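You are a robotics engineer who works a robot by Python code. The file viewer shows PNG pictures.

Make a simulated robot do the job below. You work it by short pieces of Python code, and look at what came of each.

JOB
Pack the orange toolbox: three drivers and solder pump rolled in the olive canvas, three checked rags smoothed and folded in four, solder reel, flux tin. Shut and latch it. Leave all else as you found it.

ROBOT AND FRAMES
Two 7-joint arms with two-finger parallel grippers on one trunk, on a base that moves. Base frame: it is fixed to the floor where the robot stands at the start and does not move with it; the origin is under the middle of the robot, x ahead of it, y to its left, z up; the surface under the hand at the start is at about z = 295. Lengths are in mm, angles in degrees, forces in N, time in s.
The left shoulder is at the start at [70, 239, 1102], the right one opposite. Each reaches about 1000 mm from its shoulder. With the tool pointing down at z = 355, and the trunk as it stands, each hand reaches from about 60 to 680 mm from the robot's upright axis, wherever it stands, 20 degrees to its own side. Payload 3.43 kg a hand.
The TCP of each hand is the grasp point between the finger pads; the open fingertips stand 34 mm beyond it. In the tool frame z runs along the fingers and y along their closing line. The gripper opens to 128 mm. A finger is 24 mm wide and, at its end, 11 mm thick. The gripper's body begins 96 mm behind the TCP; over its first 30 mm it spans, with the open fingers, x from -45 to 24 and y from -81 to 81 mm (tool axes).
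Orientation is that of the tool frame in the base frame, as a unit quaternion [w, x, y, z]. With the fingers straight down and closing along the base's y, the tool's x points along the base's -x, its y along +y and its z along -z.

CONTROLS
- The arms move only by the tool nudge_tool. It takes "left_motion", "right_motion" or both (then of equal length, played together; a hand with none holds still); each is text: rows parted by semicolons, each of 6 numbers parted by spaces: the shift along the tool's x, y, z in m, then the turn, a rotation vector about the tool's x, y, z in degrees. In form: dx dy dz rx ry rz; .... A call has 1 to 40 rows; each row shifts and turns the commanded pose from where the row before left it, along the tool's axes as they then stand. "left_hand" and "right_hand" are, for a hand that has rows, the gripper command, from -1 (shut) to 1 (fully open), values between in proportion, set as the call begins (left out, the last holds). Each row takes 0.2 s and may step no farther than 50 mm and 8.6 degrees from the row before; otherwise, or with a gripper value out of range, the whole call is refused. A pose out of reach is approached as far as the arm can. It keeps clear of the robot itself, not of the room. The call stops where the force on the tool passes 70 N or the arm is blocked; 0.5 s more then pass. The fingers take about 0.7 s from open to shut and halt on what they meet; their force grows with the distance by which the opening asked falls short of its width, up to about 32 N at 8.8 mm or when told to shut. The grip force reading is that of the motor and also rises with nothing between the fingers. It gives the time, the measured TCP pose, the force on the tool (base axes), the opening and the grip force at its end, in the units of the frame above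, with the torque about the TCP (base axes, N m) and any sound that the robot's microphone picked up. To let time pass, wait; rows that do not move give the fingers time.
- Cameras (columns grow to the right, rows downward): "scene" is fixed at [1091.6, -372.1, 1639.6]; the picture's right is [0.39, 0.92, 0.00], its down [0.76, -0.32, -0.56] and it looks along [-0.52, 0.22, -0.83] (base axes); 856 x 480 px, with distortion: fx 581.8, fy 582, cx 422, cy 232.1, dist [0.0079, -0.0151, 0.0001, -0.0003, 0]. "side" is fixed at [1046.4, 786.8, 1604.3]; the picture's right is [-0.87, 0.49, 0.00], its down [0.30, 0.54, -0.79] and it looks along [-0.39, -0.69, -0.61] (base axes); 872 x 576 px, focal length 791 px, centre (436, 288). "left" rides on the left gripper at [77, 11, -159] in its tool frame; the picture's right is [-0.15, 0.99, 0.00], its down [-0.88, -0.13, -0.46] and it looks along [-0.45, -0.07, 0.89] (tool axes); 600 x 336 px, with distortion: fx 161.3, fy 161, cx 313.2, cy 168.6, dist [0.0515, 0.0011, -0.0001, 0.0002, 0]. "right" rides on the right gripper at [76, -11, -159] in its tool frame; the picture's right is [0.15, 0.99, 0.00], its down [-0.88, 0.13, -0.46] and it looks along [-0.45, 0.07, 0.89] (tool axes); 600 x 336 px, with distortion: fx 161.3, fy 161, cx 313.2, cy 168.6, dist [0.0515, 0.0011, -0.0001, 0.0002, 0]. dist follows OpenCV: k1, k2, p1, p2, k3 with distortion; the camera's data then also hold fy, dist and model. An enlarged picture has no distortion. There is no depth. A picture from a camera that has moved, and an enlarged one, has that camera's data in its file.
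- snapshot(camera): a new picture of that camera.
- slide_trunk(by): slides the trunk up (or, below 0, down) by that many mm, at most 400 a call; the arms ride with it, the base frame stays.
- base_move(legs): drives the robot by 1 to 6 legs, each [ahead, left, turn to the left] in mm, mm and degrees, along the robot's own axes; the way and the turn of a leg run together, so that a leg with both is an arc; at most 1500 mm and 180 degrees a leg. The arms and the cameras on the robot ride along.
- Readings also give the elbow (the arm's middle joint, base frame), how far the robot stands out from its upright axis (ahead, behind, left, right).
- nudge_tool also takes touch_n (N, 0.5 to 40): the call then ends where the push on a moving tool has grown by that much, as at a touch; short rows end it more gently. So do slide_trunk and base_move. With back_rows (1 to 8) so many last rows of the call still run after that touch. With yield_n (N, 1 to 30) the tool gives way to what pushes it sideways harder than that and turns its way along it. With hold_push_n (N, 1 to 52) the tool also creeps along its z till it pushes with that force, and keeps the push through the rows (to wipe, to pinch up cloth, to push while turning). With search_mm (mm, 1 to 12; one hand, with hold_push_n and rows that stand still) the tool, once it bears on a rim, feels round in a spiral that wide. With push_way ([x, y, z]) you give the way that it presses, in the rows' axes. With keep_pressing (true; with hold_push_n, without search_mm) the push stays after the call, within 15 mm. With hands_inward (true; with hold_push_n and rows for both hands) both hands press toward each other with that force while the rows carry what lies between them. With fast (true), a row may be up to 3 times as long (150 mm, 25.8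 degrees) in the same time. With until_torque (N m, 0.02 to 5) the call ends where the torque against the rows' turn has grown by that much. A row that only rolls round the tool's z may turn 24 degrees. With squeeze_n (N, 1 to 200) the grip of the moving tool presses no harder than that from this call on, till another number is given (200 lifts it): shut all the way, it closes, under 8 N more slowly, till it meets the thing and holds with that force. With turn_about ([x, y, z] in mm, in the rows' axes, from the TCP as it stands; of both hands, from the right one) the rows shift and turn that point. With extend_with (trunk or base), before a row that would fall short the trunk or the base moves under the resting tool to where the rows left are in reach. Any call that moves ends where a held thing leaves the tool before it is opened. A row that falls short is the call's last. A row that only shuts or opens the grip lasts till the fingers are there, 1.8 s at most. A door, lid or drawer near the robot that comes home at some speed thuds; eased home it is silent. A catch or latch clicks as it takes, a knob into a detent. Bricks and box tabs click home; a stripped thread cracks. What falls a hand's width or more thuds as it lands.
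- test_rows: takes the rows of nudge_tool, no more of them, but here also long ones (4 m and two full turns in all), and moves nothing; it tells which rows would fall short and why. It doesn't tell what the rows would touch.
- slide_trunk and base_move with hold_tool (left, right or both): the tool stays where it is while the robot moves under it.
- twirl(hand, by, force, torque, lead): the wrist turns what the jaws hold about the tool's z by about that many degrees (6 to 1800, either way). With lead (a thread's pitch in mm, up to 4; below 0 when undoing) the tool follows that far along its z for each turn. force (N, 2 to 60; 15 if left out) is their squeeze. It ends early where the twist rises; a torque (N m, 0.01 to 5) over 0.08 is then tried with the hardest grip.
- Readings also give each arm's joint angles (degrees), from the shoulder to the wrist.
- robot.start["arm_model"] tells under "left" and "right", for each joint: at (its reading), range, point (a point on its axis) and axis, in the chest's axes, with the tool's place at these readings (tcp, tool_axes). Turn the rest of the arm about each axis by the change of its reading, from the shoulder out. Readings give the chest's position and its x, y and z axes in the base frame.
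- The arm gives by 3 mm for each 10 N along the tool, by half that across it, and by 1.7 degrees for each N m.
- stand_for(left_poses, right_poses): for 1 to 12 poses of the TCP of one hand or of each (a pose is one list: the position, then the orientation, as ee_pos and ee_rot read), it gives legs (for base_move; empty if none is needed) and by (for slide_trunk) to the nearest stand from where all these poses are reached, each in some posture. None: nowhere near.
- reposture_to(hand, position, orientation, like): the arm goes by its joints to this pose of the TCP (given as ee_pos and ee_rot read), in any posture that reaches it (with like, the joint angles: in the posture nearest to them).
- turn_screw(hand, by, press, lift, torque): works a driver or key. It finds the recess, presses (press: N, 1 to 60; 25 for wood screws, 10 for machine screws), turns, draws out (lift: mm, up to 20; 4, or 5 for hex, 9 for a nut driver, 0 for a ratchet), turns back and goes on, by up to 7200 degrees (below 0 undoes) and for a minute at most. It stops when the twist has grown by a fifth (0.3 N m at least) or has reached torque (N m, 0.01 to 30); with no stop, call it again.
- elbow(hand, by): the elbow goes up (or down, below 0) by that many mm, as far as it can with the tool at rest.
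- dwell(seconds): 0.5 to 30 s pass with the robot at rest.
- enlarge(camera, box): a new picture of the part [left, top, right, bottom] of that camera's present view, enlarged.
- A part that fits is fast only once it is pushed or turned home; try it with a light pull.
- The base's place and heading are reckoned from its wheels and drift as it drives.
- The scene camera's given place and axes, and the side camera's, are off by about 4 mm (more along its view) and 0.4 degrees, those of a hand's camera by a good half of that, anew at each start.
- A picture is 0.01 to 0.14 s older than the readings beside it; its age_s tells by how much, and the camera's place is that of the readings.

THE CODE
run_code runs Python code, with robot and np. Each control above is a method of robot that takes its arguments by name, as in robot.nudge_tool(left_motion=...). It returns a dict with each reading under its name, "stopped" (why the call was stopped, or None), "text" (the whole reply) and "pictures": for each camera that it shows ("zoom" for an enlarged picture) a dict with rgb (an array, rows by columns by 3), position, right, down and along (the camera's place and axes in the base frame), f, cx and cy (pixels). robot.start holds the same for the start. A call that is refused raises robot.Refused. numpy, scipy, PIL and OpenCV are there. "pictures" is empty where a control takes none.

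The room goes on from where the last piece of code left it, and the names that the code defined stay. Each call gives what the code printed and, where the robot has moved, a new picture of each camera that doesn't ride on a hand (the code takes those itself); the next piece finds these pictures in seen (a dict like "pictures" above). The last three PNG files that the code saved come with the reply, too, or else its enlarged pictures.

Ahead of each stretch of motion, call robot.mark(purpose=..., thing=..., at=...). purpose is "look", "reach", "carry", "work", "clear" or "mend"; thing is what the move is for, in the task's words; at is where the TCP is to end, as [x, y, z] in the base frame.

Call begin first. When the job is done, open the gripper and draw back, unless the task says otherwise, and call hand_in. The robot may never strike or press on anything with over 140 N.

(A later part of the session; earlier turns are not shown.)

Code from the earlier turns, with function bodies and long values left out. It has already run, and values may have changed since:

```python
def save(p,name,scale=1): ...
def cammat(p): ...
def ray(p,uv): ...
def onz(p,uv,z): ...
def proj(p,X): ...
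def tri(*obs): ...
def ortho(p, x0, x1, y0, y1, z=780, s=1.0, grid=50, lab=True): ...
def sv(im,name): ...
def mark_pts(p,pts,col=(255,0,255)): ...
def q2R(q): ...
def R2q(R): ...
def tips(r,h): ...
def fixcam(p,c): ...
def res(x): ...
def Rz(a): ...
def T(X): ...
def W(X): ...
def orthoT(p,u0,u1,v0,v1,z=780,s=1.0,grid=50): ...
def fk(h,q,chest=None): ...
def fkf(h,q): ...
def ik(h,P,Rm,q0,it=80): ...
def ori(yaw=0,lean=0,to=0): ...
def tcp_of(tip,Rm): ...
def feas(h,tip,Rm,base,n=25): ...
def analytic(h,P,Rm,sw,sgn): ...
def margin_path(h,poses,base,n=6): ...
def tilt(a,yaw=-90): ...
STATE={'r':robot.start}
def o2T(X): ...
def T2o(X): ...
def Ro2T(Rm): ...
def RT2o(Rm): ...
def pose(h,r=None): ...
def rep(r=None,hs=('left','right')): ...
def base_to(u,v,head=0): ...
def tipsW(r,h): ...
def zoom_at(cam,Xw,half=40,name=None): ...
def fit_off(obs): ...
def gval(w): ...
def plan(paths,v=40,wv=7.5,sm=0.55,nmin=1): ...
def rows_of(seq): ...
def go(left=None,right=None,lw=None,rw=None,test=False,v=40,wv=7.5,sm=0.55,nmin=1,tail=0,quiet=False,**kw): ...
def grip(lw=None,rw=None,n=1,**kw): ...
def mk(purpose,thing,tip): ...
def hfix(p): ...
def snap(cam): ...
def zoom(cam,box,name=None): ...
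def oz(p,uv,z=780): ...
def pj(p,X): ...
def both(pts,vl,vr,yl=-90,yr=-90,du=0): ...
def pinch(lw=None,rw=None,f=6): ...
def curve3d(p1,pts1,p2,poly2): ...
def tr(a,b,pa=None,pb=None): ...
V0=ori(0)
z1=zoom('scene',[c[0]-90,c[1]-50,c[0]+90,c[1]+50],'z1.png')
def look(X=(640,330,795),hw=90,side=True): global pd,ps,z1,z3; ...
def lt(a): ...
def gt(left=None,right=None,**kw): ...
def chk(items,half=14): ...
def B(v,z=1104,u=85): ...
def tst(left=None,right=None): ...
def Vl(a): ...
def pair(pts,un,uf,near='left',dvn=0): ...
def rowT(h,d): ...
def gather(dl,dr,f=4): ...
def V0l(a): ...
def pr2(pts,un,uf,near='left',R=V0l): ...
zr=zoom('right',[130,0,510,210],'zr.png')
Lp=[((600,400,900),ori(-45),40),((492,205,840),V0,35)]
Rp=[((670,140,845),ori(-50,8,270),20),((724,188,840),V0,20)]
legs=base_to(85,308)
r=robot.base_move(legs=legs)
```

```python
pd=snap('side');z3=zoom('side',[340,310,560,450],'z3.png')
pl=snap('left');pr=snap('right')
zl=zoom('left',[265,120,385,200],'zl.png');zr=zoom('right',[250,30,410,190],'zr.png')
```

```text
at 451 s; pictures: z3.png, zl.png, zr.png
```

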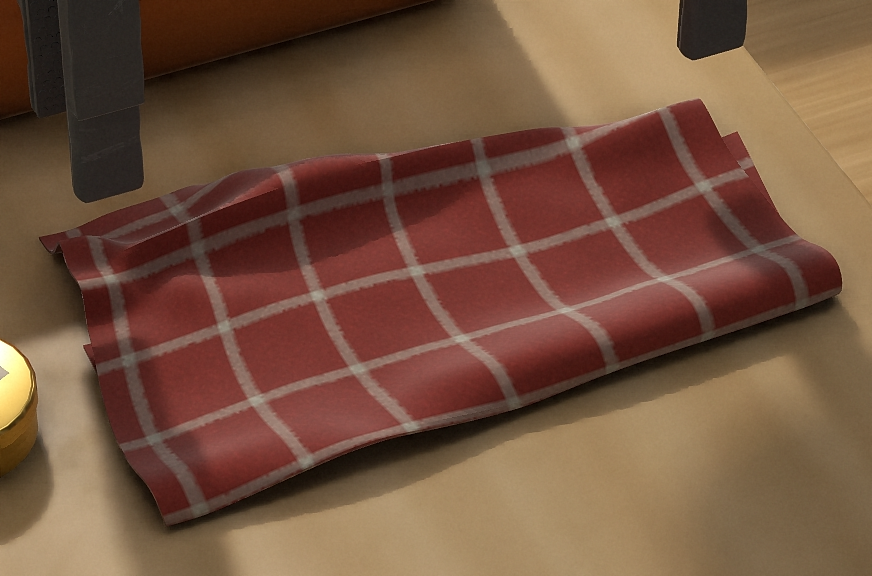

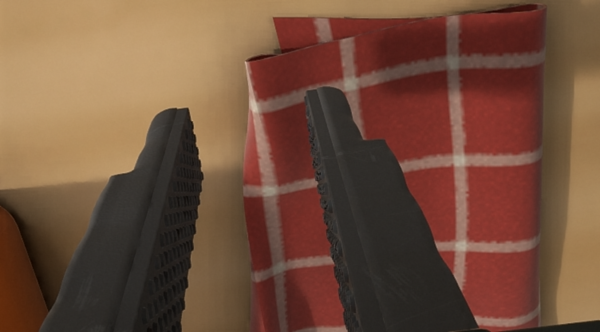

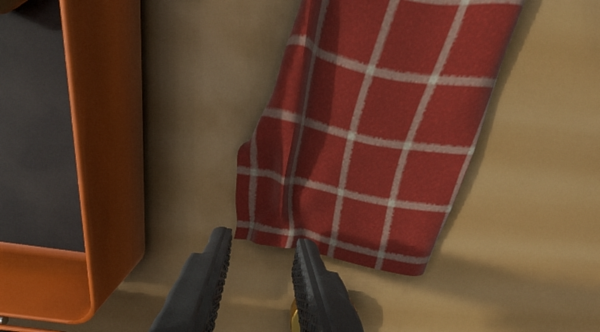

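```python
Lp=[((493,85,800),V0,14),((493,85,783.6),V0,5)]
Rp=[((722,73,800),V0,14),((722,73,781.8),V0,5)]
r=gt(left=Lp,right=Rp,lw=28,rw=36)
r=grip(lw=0,rw=0,n=1)
pl=snap('left');pr=snap('right')
zl=zoom('left',[265,110,385,190],'zl.png');zr=zoom('right',[260,70,380,190],'zr.png')
```

```text
["left joints allow a turn about the tool's z of: [280.0, -60.0]", "right joints allow a turn about the tool's z of: [300.0, -40.0]"]
t 453.4 stopped None
  left tip [492.8  85.1 785.1] z [0.0, 0.0, -1.0] w 27.7 gf 0.1 F [-1.8 -2.6  2.3] q [97, -15, -104, 95, 95, -74, 108] elb [ 559.  405. 1147.]
  right tip [721.9  72.5 781.9] z [-0.0, -0.0, -1.0] w 35.1 gf 0.1 F [-1.1  1.8  1.1] q [95, 39, -106, 96, -87, 77, -124] elb [ 506. -177. 1128.]
["left joints allow a turn about the tool's z of: [280.0, -60.0]", "right joints allow a turn about the tool's z of: [300.0, -40.0]"]
t 454.9 stopped None
  left tip [493.2  85.  784. ] z [0.0, 0.0, -1.0] w 0.0 gf 25.1 F [-1.7 -2.8  0.7] q [97, -15, -104, 95, 95, -74, 108] elb [ 559.  405. 1147.]
  right tip [721.8  72.6 782. ] z [-0.01, -0.0, -1.0] w 2.3 gf 32.1 F [-1.1  1.7  0.1] q [95, 39, -106, 96, -87, 77, -124] elb [ 505. -179. 1128.]
at 455 s; pictures: scene, side, zl.png, zr.png
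```

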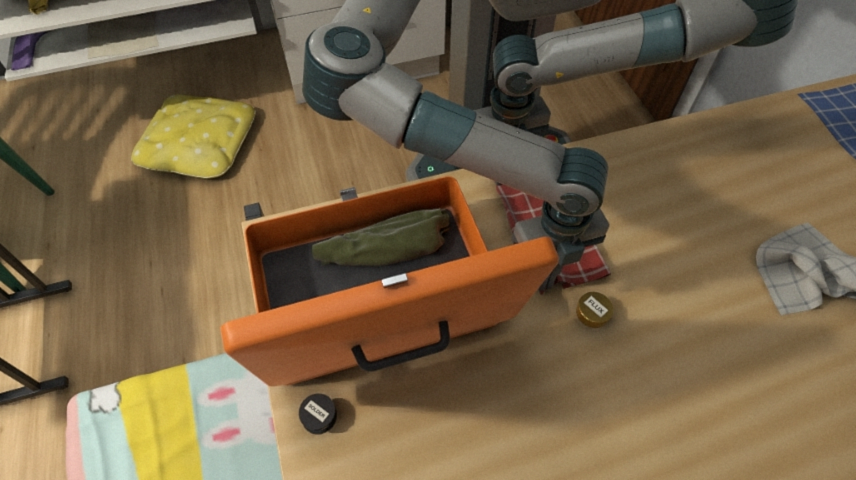

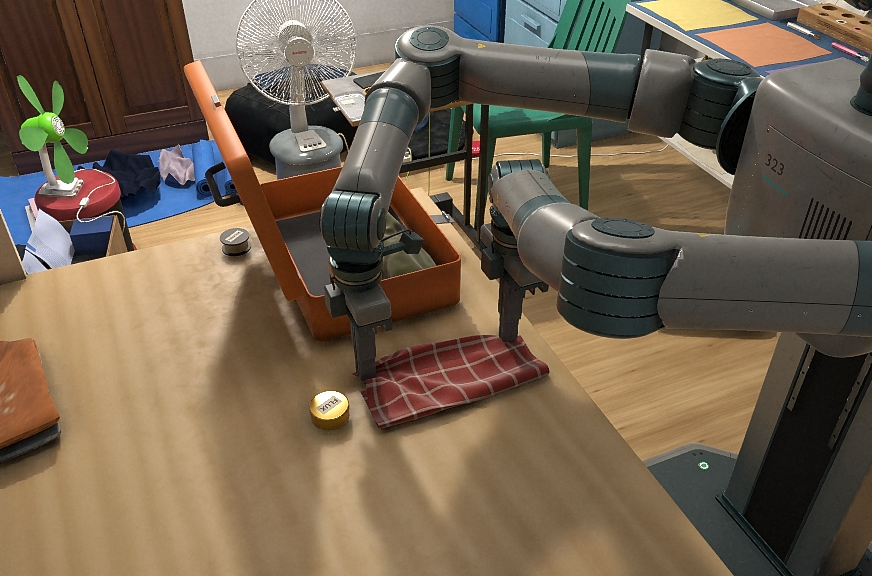

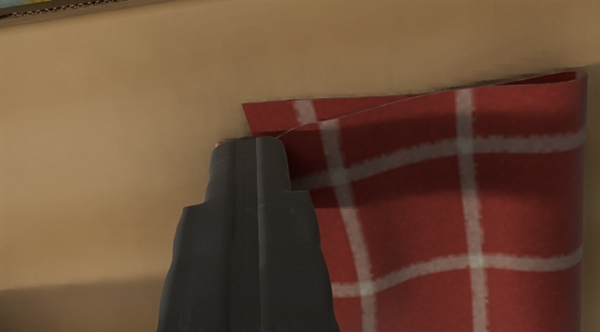

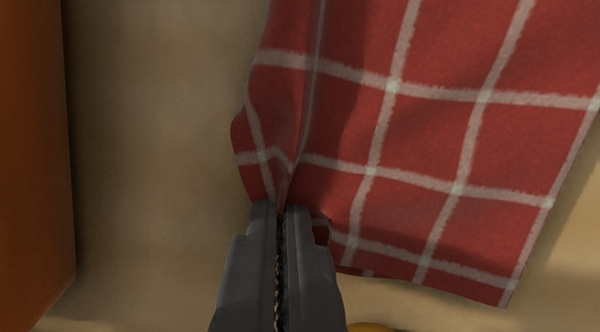

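```python
r=gt(left=[((493,85,792),V0,5),((493,80,802),ori(0,6,270),6)],lw=30)
pl=snap('left');zl=zoom('left',[265,110,385,190],'zl.png')
sv(orthoT(zl,450,560,40,160,z=784,s=5,grid=10),'o.png')
```

```text
["left joints allow a turn about the tool's z of: [270.0, -70.0]"]
t 456.9 stopped None
  left tip [492.9  79.9 801.7] z [-0.01, 0.1, -0.99] w 30.0 gf 0.0 F [-1.8 -3.   0. ] q [99, -19, -103, 89, 100, -80, 106] elb [ 547.  376. 1157.]
at 457 s; pictures: scene, side, zl.png, o.png
```

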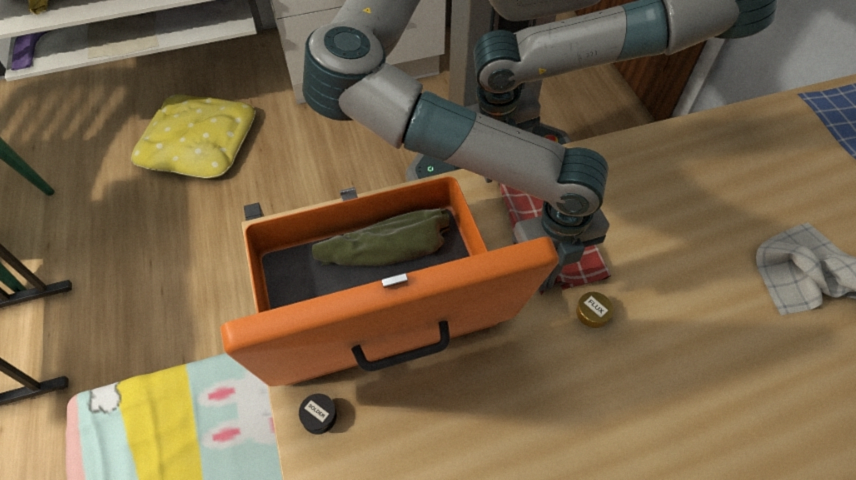

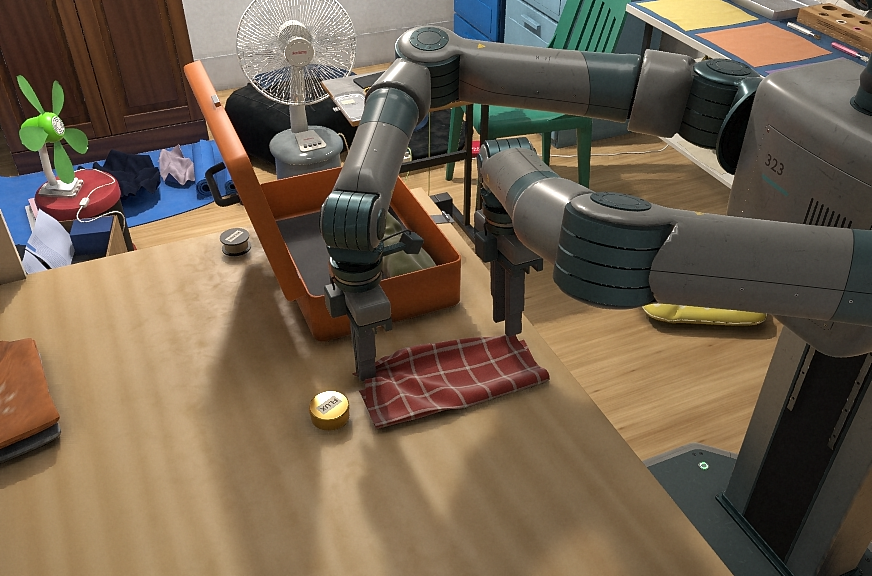

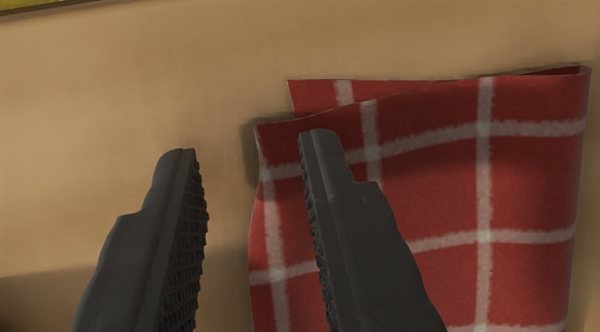

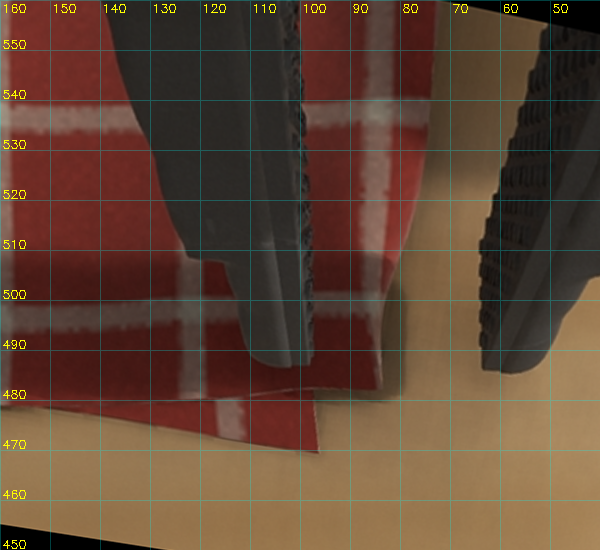

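```python
r=gt(left=[((513,82,795),ori(0,6,270),8),((514,82,783.0),ori(0,6,270),4)],lw=32)
r=grip(lw=0,n=1)
pl=snap('left');zl=zoom('left',[265,100,385,190],'zl.png')
```

```text
["left joints allow a turn about the tool's z of: [270.0, -70.0]"]
t 458.9 stopped None
  left tip [514.   81.7 783. ] z [0.0, 0.1, -0.99] w 33.0 gf 0.1 F [-1.4 -3.   0.2] q [97, -19, -105, 86, 100, -79, 102] elb [ 549.  379. 1146.]
["left joints allow a turn about the tool's z of: [270.0, -70.0]"]
t 459.5 stopped None
  left tip [514.2  82.  783.2] z [0.0, 0.1, -0.99] w 2.1 gf 32.0 F [-2.2 -3.2  0.6] q [97, -19, -105, 86, 100, -79, 102] elb [ 549.  379. 1146.]
at 460 s; pictures: scene, side, zl.png
```

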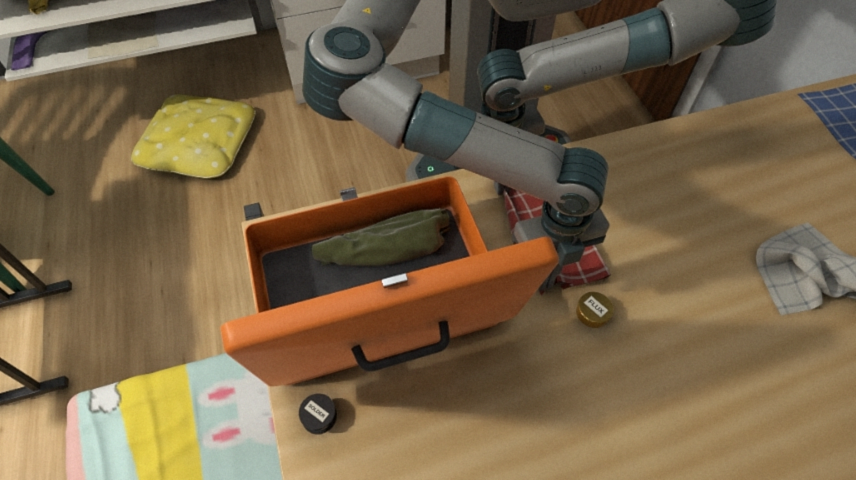

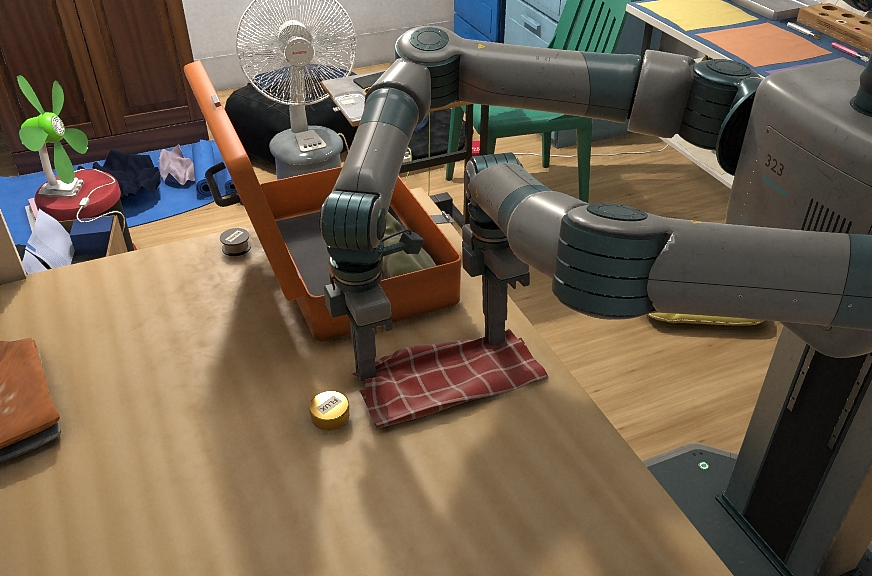

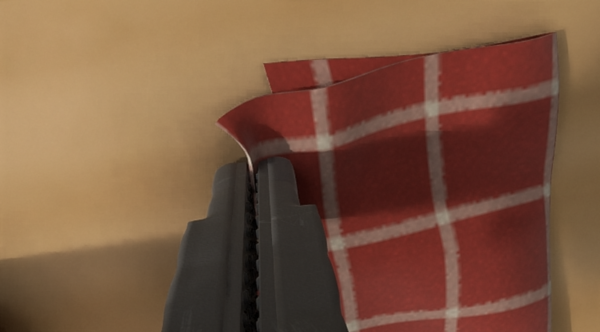

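```python
Lp=[((514,105,835),V0,14),((514,170,885),V0l(8),22),((514,245,875),V0l(20),22),((514,312,818),V0l(32),16)]
Rp=[((721,100,838),V0,14),((721,172,893),V0l(8),22),((721,255,883),V0l(20),22),((721,328,818),V0l(32),16)]
r=gt(left=Lp,right=Rp)
Lp=[((514,312.3,818.3),V0l(32),0.2),((508,320,850),V0l(22),14),((497,250,865),V0,22)]
Rp=[((721,328.3,818.3),V0l(32),0.2),((721,336,850),V0l(22),14),((718,250,865),V0,22)]
r=gt(left=Lp,right=Rp,lw=46,rw=46)
look((600,240,790),130)
pl=snap('left');pr=snap('right')
sv(orthoT(pr,440,780,60,400,z=781,s=2.5,grid=20),'o.png')
```

```text
["left joints allow a turn about the tool's z of: [320.0, -80.0]", "right joints allow a turn about the tool's z of: [290.0, -60.0]"]
t 465.1 stopped None
  left tip [513.  311.7 817.3] z [0.01, -0.53, -0.85] w 2.1 gf 31.8 F [-2.4 -3.9 -3. ] q [88, 39, -99, 134, 77, -52, 98] elb [ 510.  789. 1088.]
  right tip [720.2 328.7 817.8] z [0.01, -0.53, -0.85] w 2.5 gf 32.3 F [0.1 0.7 0.5] q [98, -11, -114, 62, -83, 101, -110] elb [ 567.  179. 1145.]
["left joints allow a turn about the tool's z of: [280.0, -100.0]", "right joints allow a turn about the tool's z of: [300.0, -60.0]"]
t 470.4 stopped None
  left tip [496.8 249.2 864.4] z [-0.0, -0.0, -1.0] w 46.0 gf 0.1 F [-1.9 -3.3 -0.2] q [105, 8, -99, 120, 99, -76, 110] elb [ 572.  571. 1210.]
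  right tip [718.  248.8 865.4] z [-0.01, -0.0, -1.0] w 46.0 gf 0.0 F [-1.   1.9  0.2] q [100, 20, -101, 90, -80, 83, -112] elb [ 561.  -50. 1174.]
at 470 s; pictures: scene, side, z1.png, z3.png, o.png
```

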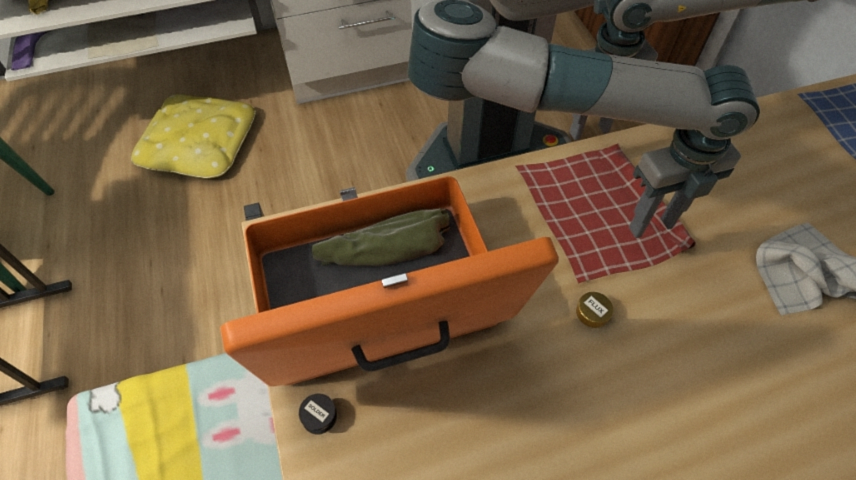

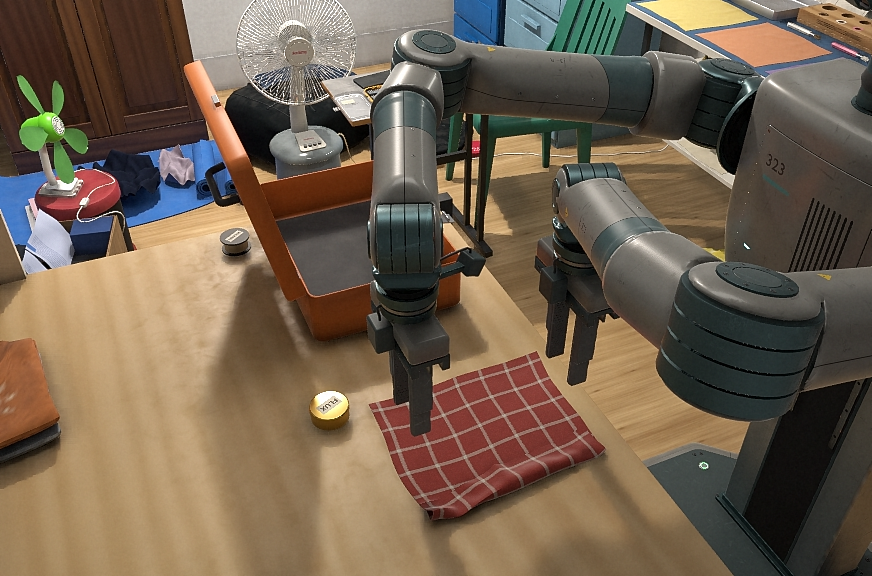

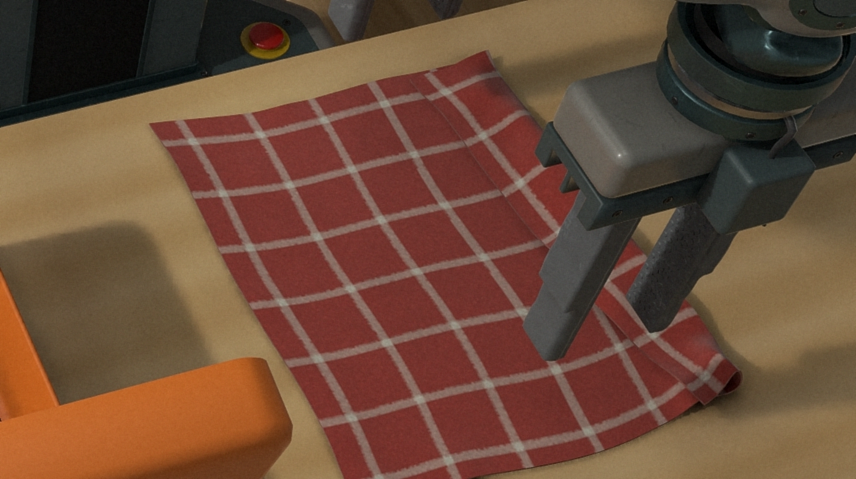

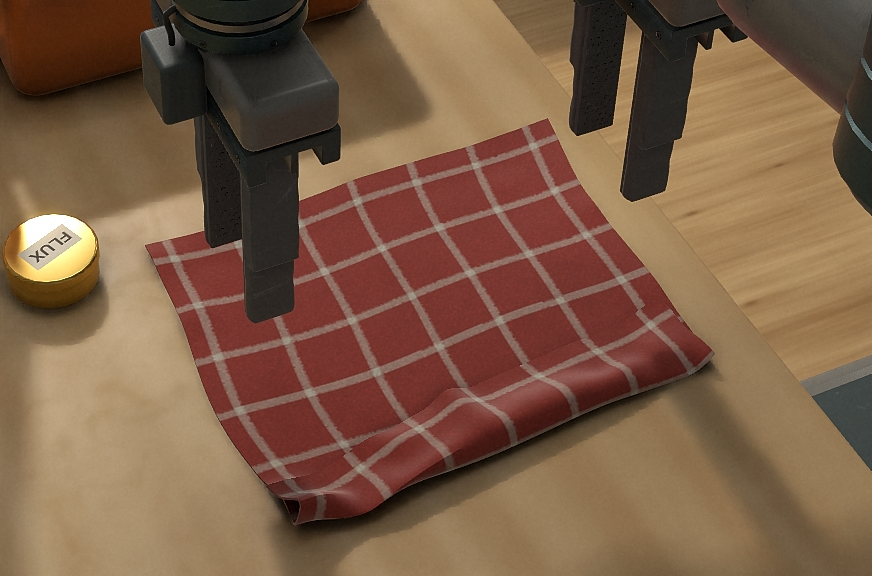

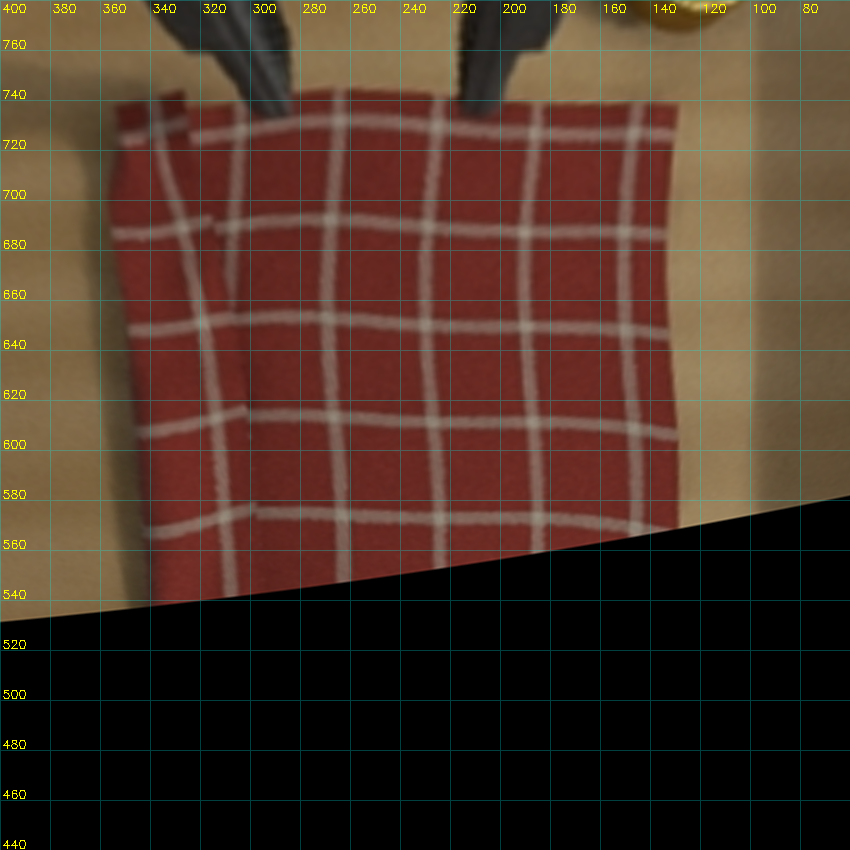

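```python
print([oz(z1,uv,781).round(1).tolist() for uv in [(150,123),(188,139),(256,133),(322,119),(384,101),(415,78),(590,429),(524,451)]])
mk('reach','red checked rag, middle line',(610,263,781))
def pinch2(L=True,R=True,f=8):
    z='0 0 0 0 0 0';a={}
    if L: a.update(left_motion=z+';'+z)
    if R: a.update(right_motion=z+';'+z)
    STATE['r']=robot.nudge_tool(**a,hold_push_n=f);rep(hs=[h for h,w in(('left',L),('right',R)) if w])
    grip(lw=13 if L else None,rw=13 if R else None,n=1,hold_push_n=f)
    return grip(lw=0 if L else None,rw=0 if R else None,n=1)
```

```text
[[466.7, 129.6, 781.0], [484.8, 146.0, 781.0], [492.5, 185.8, 781.0], [494.2, 227.2, 781.0], [492.4, 268.2, 781.0], [481.5, 294.0, 781.0], [731.9, 269.1, 781.0], [733.6, 229.5, 781.0]]
at 470 s; pictures: none, as the robot has not moved
```

```python
Lp=[((496,263.5,805),V0,18),((496,263.5,782),V0,6)]
Rp=[((728,264,805),V0,18),((728,264,782),V0,6)]
r=gt(left=Lp,right=Rp,lw=42,rw=44)
r=pinch2()
look((600,260,790),130)
```

```text
["left joints allow a turn about the tool's z of: [280.0, -60.0]", "right joints allow a turn about the tool's z of: [300.0, -60.0]"]
t 472.6 stopped None
  left tip [495.8 264.4 782.7] z [-0.0, 0.01, -1.0] w 42.0 gf 0.0 F [-2.4 -3.4  0.4] q [98, 8, -107, 121, 89, -73, 112] elb [ 582.  573. 1158.]
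  right tip [728.1 265.  782.1] z [0.0, 0.0, -1.0] w 42.8 gf 0.0 F [-1.2  1.6  0.4] q [94, 17, -103, 87, -86, 78, -111] elb [ 572.  -30. 1123.]
t 473.4 stopped None
  left tip [495.7 264.4 781.8] z [0.0, 0.01, -1.0] w 42.0 gf 0.1 F [-1.2 -1.9 11.7] q [98, 8, -107, 121, 89, -73, 112] elb [ 582.  572. 1157.]
  right tip [728.  265.  781.5] z [0.01, 0.0, -1.0] w 42.8 gf 0.1 F [-1.8  0.3  7.5] q [93, 17, -103, 87, -86, 78, -111] elb [ 572.  -30. 1122.]
["left joints allow a turn about the tool's z of: [280.0, -60.0]", "right joints allow a turn about the tool's z of: [300.0, -60.0]"]
t 474.8 stopped None
  left tip [495.6 264.7 782. ] z [0.0, 0.01, -1.0] w 12.6 gf 0.9 F [-0.9 -1.3  7.9] q [98, 8, -107, 121, 89, -73, 112] elb [ 582.  572. 1157.]
  right tip [728.3 265.2 781.5] z [0.0, 0.0, -1.0] w 13.4 gf 1.5 F [-1.3  1.3  7.3] q [93, 17, -103, 87, -86, 78, -111] elb [ 572.  -30. 1122.]
["left joints allow a turn about the tool's z of: [280.0, -60.0]", "right joints allow a turn about the tool's z of: [300.0, -60.0]"]
t 480.0 stopped None
  left tip [495.8 264.2 782.1] z [-0.0, 0.0, -1.0] w 3.4 gf 4.5 F [-1.4 -2.8  9. ] q [98, 8, -107, 121, 89, -72, 112] elb [ 582.  573. 1156.]
  right tip [728.4 265.1 781.5] z [0.0, 0.0, -1.0] w 2.3 gf 32.2 F [-1.5  1.1  6.8] q [93, 17, -103, 87, -86, 78, -111] elb [ 572.  -30. 1122.]
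at 480 s; pictures: scene, side, z1.png, z3.png
```

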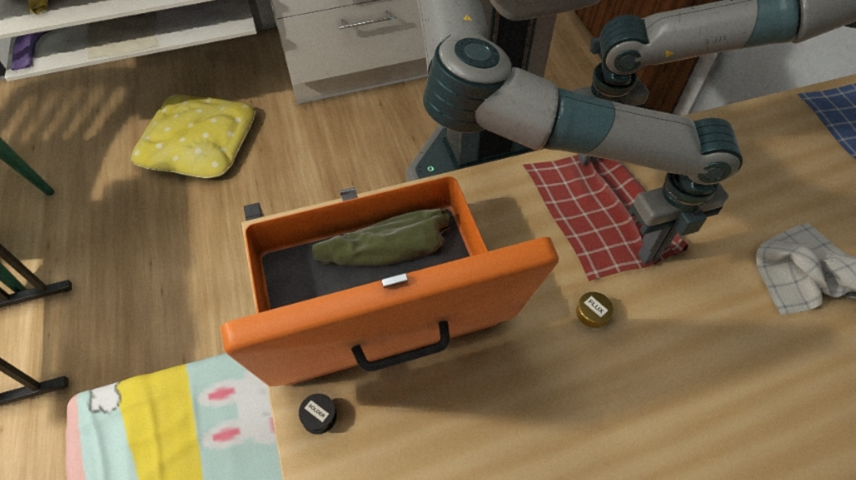

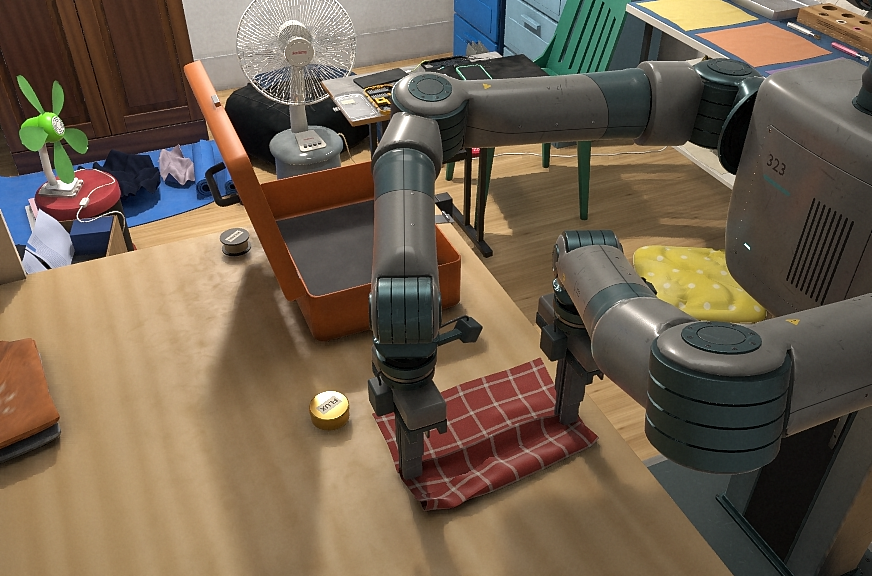

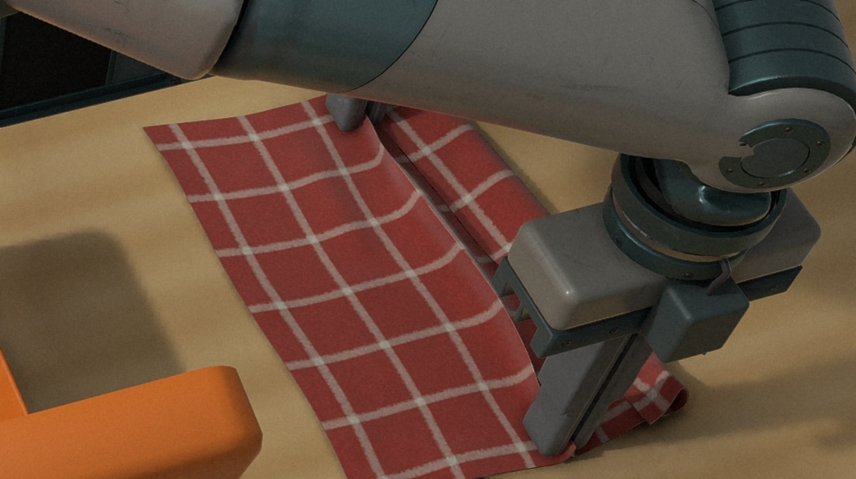

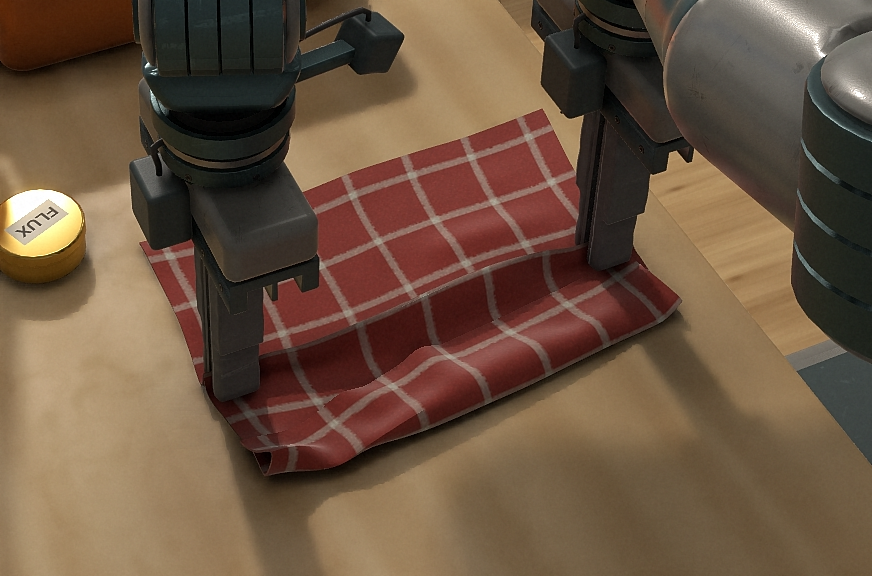

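```python
r=go(left=[((496,264.3,783.5),V0,2)],lw=7)
r=grip(lw=0,n=1)
if r['left_finger_force']>20 and r['left_gripper_width']>0.8:
    mk('work','red checked rag, first fold',(612,400,792))
    P=pr2([(262,830,0,12),(255,915,0,20)],496,728)
    r=gt(**P,tail=2)
    look((600,260,850),130)
```

```text
["left joints allow a turn about the tool's z of: [280.0, -60.0]"]
t 480.8 stopped None
  left tip [495.9 264.2 782.3] z [0.01, 0.0, -1.0] w 6.5 gf 0.0 F [-2.  -3.5  4.8] q [98, 8, -107, 121, 88, -73, 113] elb [ 582.  573. 1157.]
["left joints allow a turn about the tool's z of: [280.0, -60.0]"]
t 481.4 stopped None
  left tip [495.9 264.2 782.3] z [0.01, 0.0, -1.0] w 2.3 gf 29.3 F [-1.1 -2.2  4.1] q [98, 8, -107, 121, 88, -73, 113] elb [ 582.  573. 1157.]
["left joints allow a turn about the tool's z of: [280.0, -110.0]", "right joints allow a turn about the tool's z of: [310.0, -60.0]"]
t 484.1 stopped None
  left tip [497.  255.6 912.7] z [-0.01, -0.0, -1.0] w 2.3 gf 30.2 F [-1.5 -3.  -0.9] q [109, 9, -96, 119, 106, -79, 107] elb [ 563.  583. 1240.]
  right tip [727.4 254.6 912. ] z [-0.0, -0.0, -1.0] w 2.3 gf 31.9 F [-0.8  1.4 -0.7] q [103, 19, -97, 87, -78, 88, -113] elb [ 560.  -41. 1192.]
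at 486 s; pictures: scene, side, z1.png, z3.png
```

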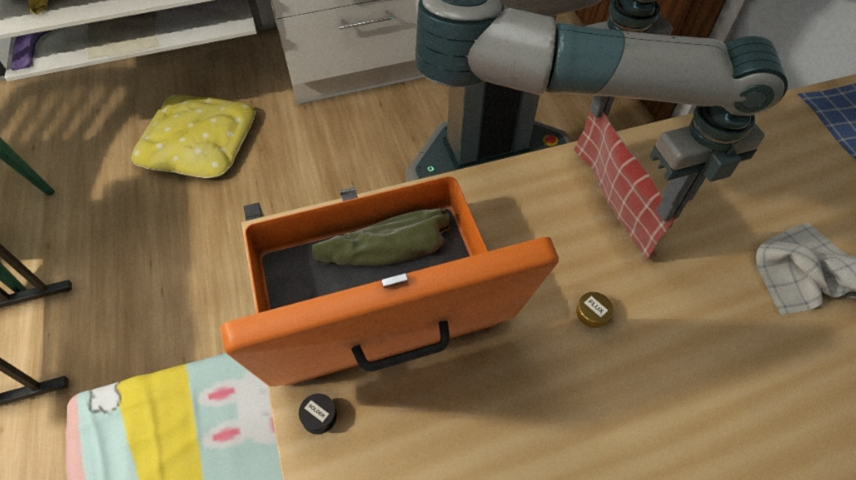

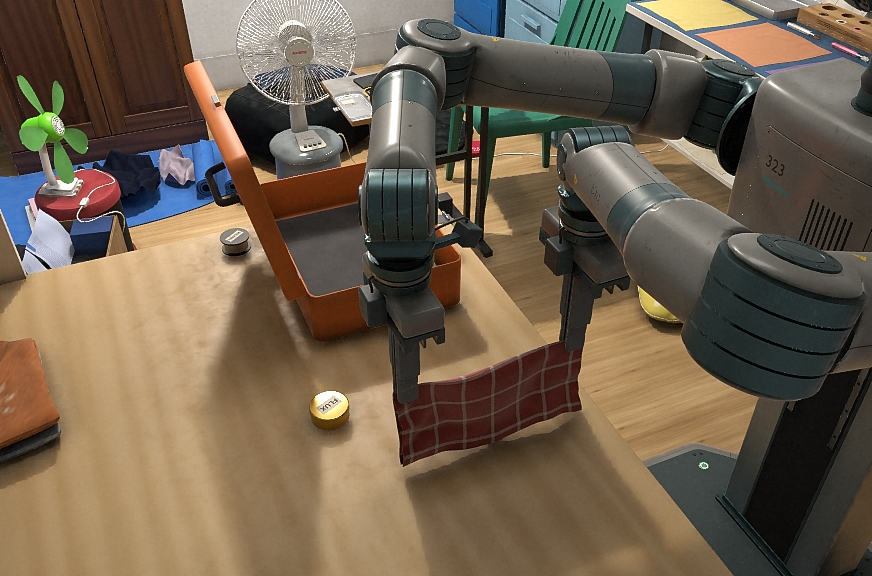

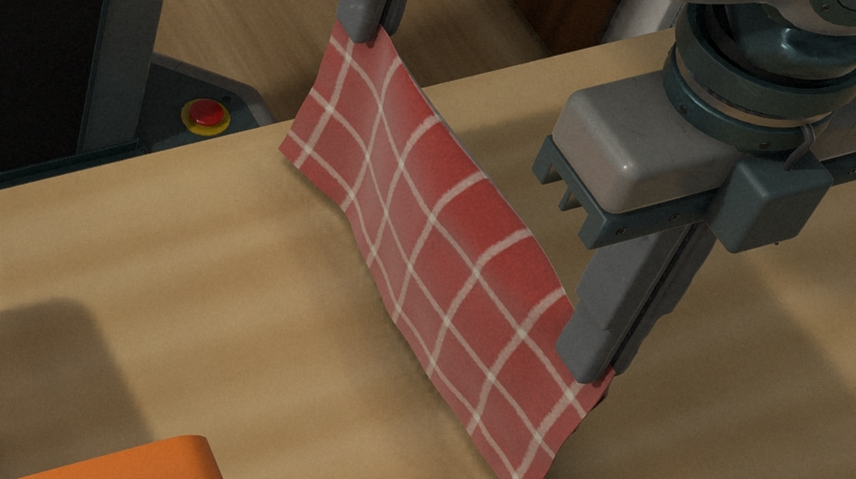

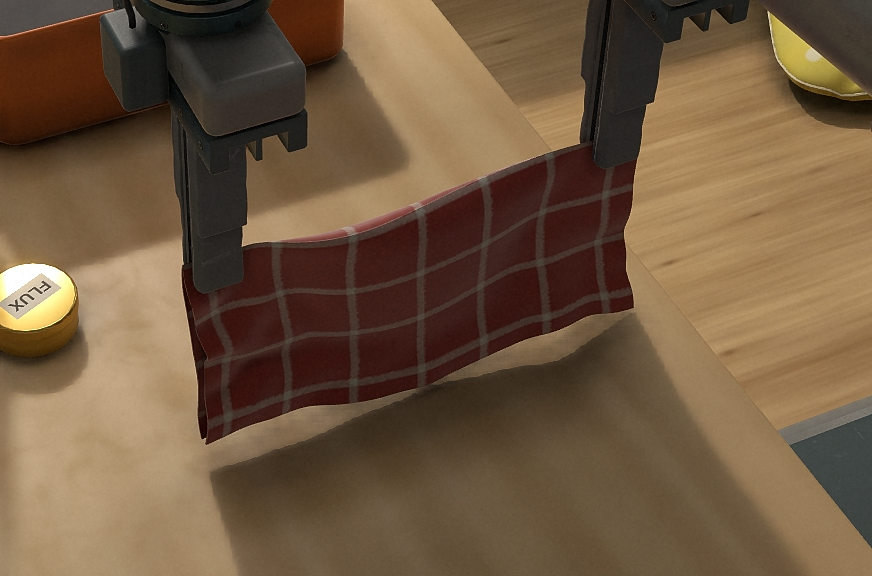

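```python
P=pr2([(280,897,6,14),(340,842,22,18),(385,806,38,14),(405,793,45,8)],495,730)
r=gt(**P)
P=pr2([(405.2,793.2,45,0.15),(420,812,42,10)],495,730)
r=gt(**P,lw=16,rw=16)
look((610,350,790),120)
```

```text
NOT RUN: right hand would fall short: row 14, 15, 16, 17 (row 14: joint 2, 6 at its end (1 is at the shoulder); short by 11.0 mm and 3.0 degrees; no clear posture reaches the last pose from here; it does with the base 141.0 mm ahead and 141.0 to the left; with extend_with the robot looks for a place from which the rows are in reach)
Traceback (most recent call last):
  File "code159", line 2, in <module>
    r=gt(**P)
  File "code117", line 6, in gt
    print('NOT RUN:',t);raise RuntimeError('reach')
                        ^^^^^^^^^^^^^^^^^^^^^^^^^^^
RuntimeError: reach
at 486 s; pictures: scene, side
```

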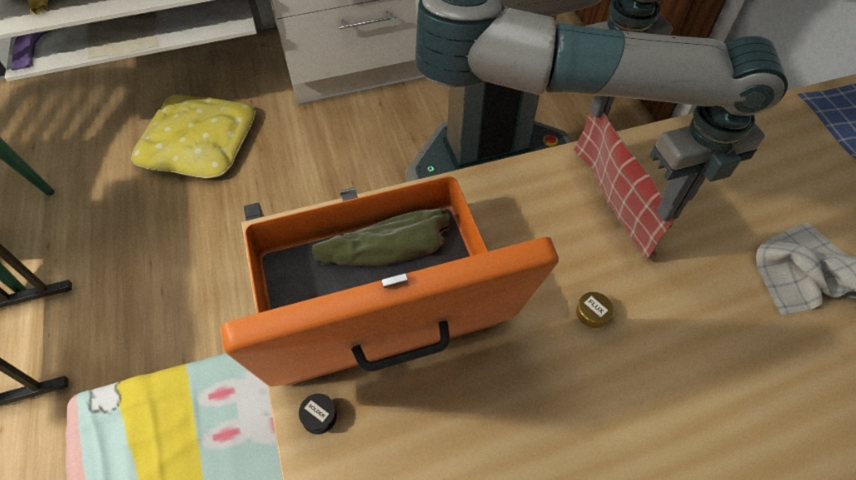

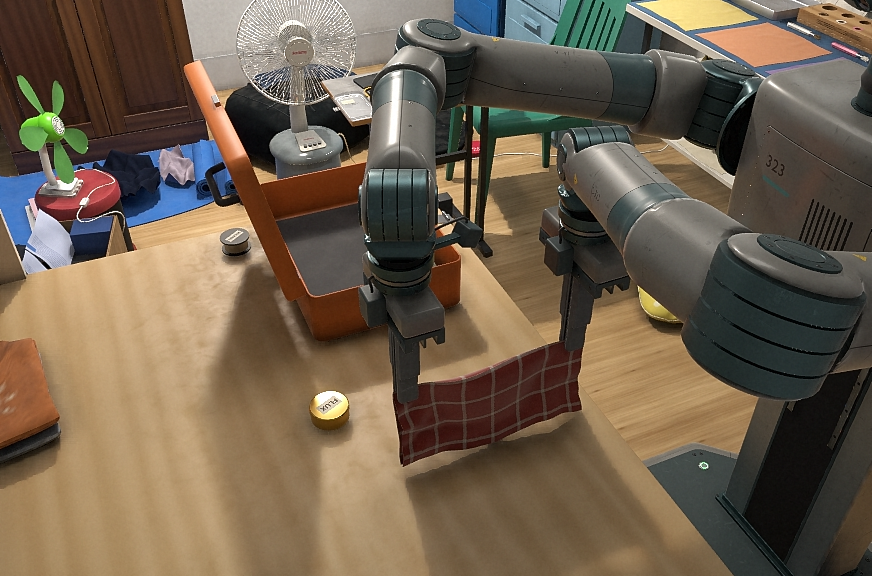

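```python
P=pr2([(270,897,4,14),(325,843,14,18),(368,805,23,14),(386,790,27,8)],495,730)
r=gt(**P)
P=pr2([(386.2,790.2,27,0.15),(396,812,24,10)],495,730)
r=gt(**P,lw=16,rw=16)
look((610,330,790),120)
```

```text
["left joints allow a turn about the tool's z of: [280.0, -80.0]", "right joints allow a turn about the tool's z of: [290.0, -50.0]"]
t 490.1 stopped None
  left tip [495.4 386.  790.3] z [-0.0, -0.46, -0.89] w 2.3 gf 29.6 F [-2.2 -3.9 -2.2] q [89, 48, -103, 138, 78, -54, 92] elb [ 471.  840. 1089.]
  right tip [731.1 386.  789.7] z [0.0, -0.46, -0.89] w 2.3 gf 32.3 F [0.3 1.3 0.1] q [93, -18, -112, 49, -84, 99, -115] elb [ 554.  226. 1111.]
["left joints allow a turn about the tool's z of: [270.0, -80.0]", "right joints allow a turn about the tool's z of: [290.0, -50.0]"]
t 493.5 stopped None
  left tip [494.5 395.6 811.5] z [0.01, -0.41, -0.91] w 16.4 gf 0.1 F [-1.8 -3.  -2.5] q [93, 47, -102, 140, 82, -58, 94] elb [ 472.  838. 1110.]
  right tip [729.9 396.  813. ] z [0.0, -0.41, -0.91] w 16.4 gf 0.0 F [-0.5  1.1 -0.3] q [95, -16, -109, 52, -83, 99, -115] elb [ 556.  217. 1128.]
at 494 s; pictures: scene, side, z1.png, z3.png
```

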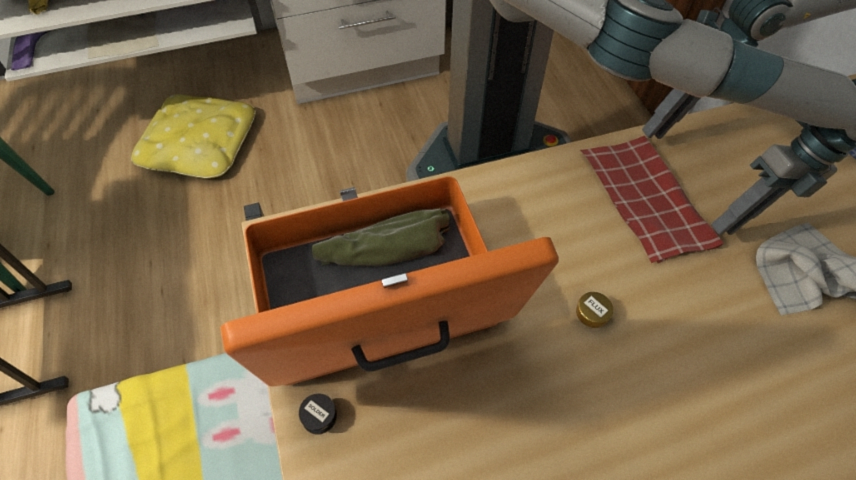

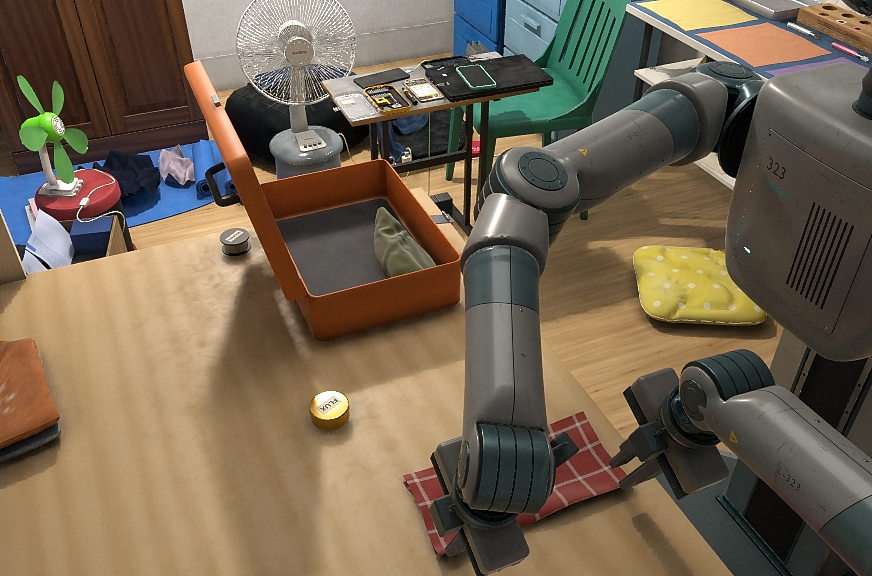

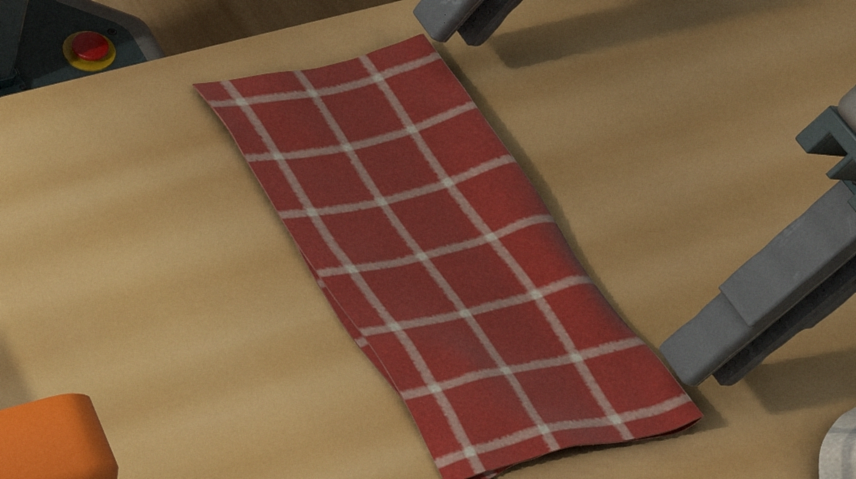

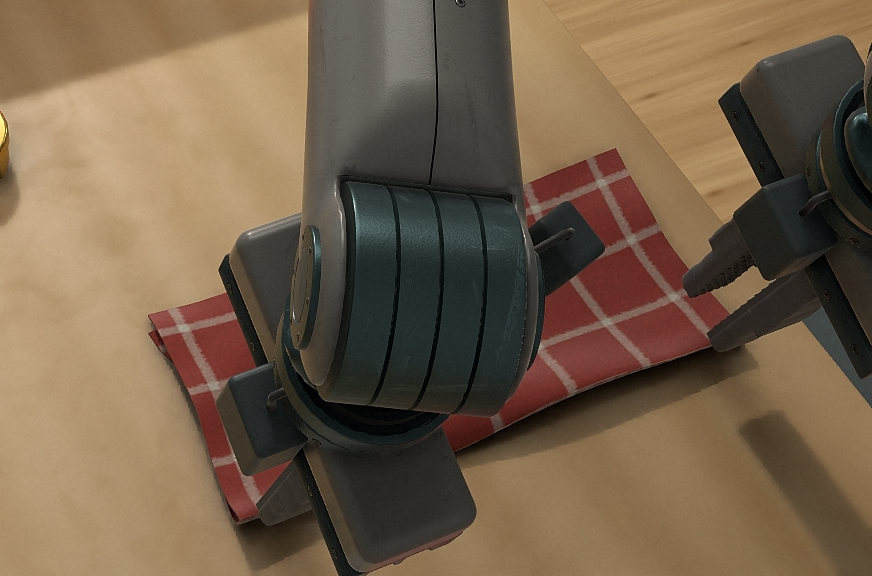

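```python
z1=zoom('scene',[560,120,760,280],'z1.png')
sv(orthoT(z1,450,780,230,440,z=784,s=2.5,grid=20),'o.png')
```

```text
at 494 s; pictures: z1.png, o.png
```

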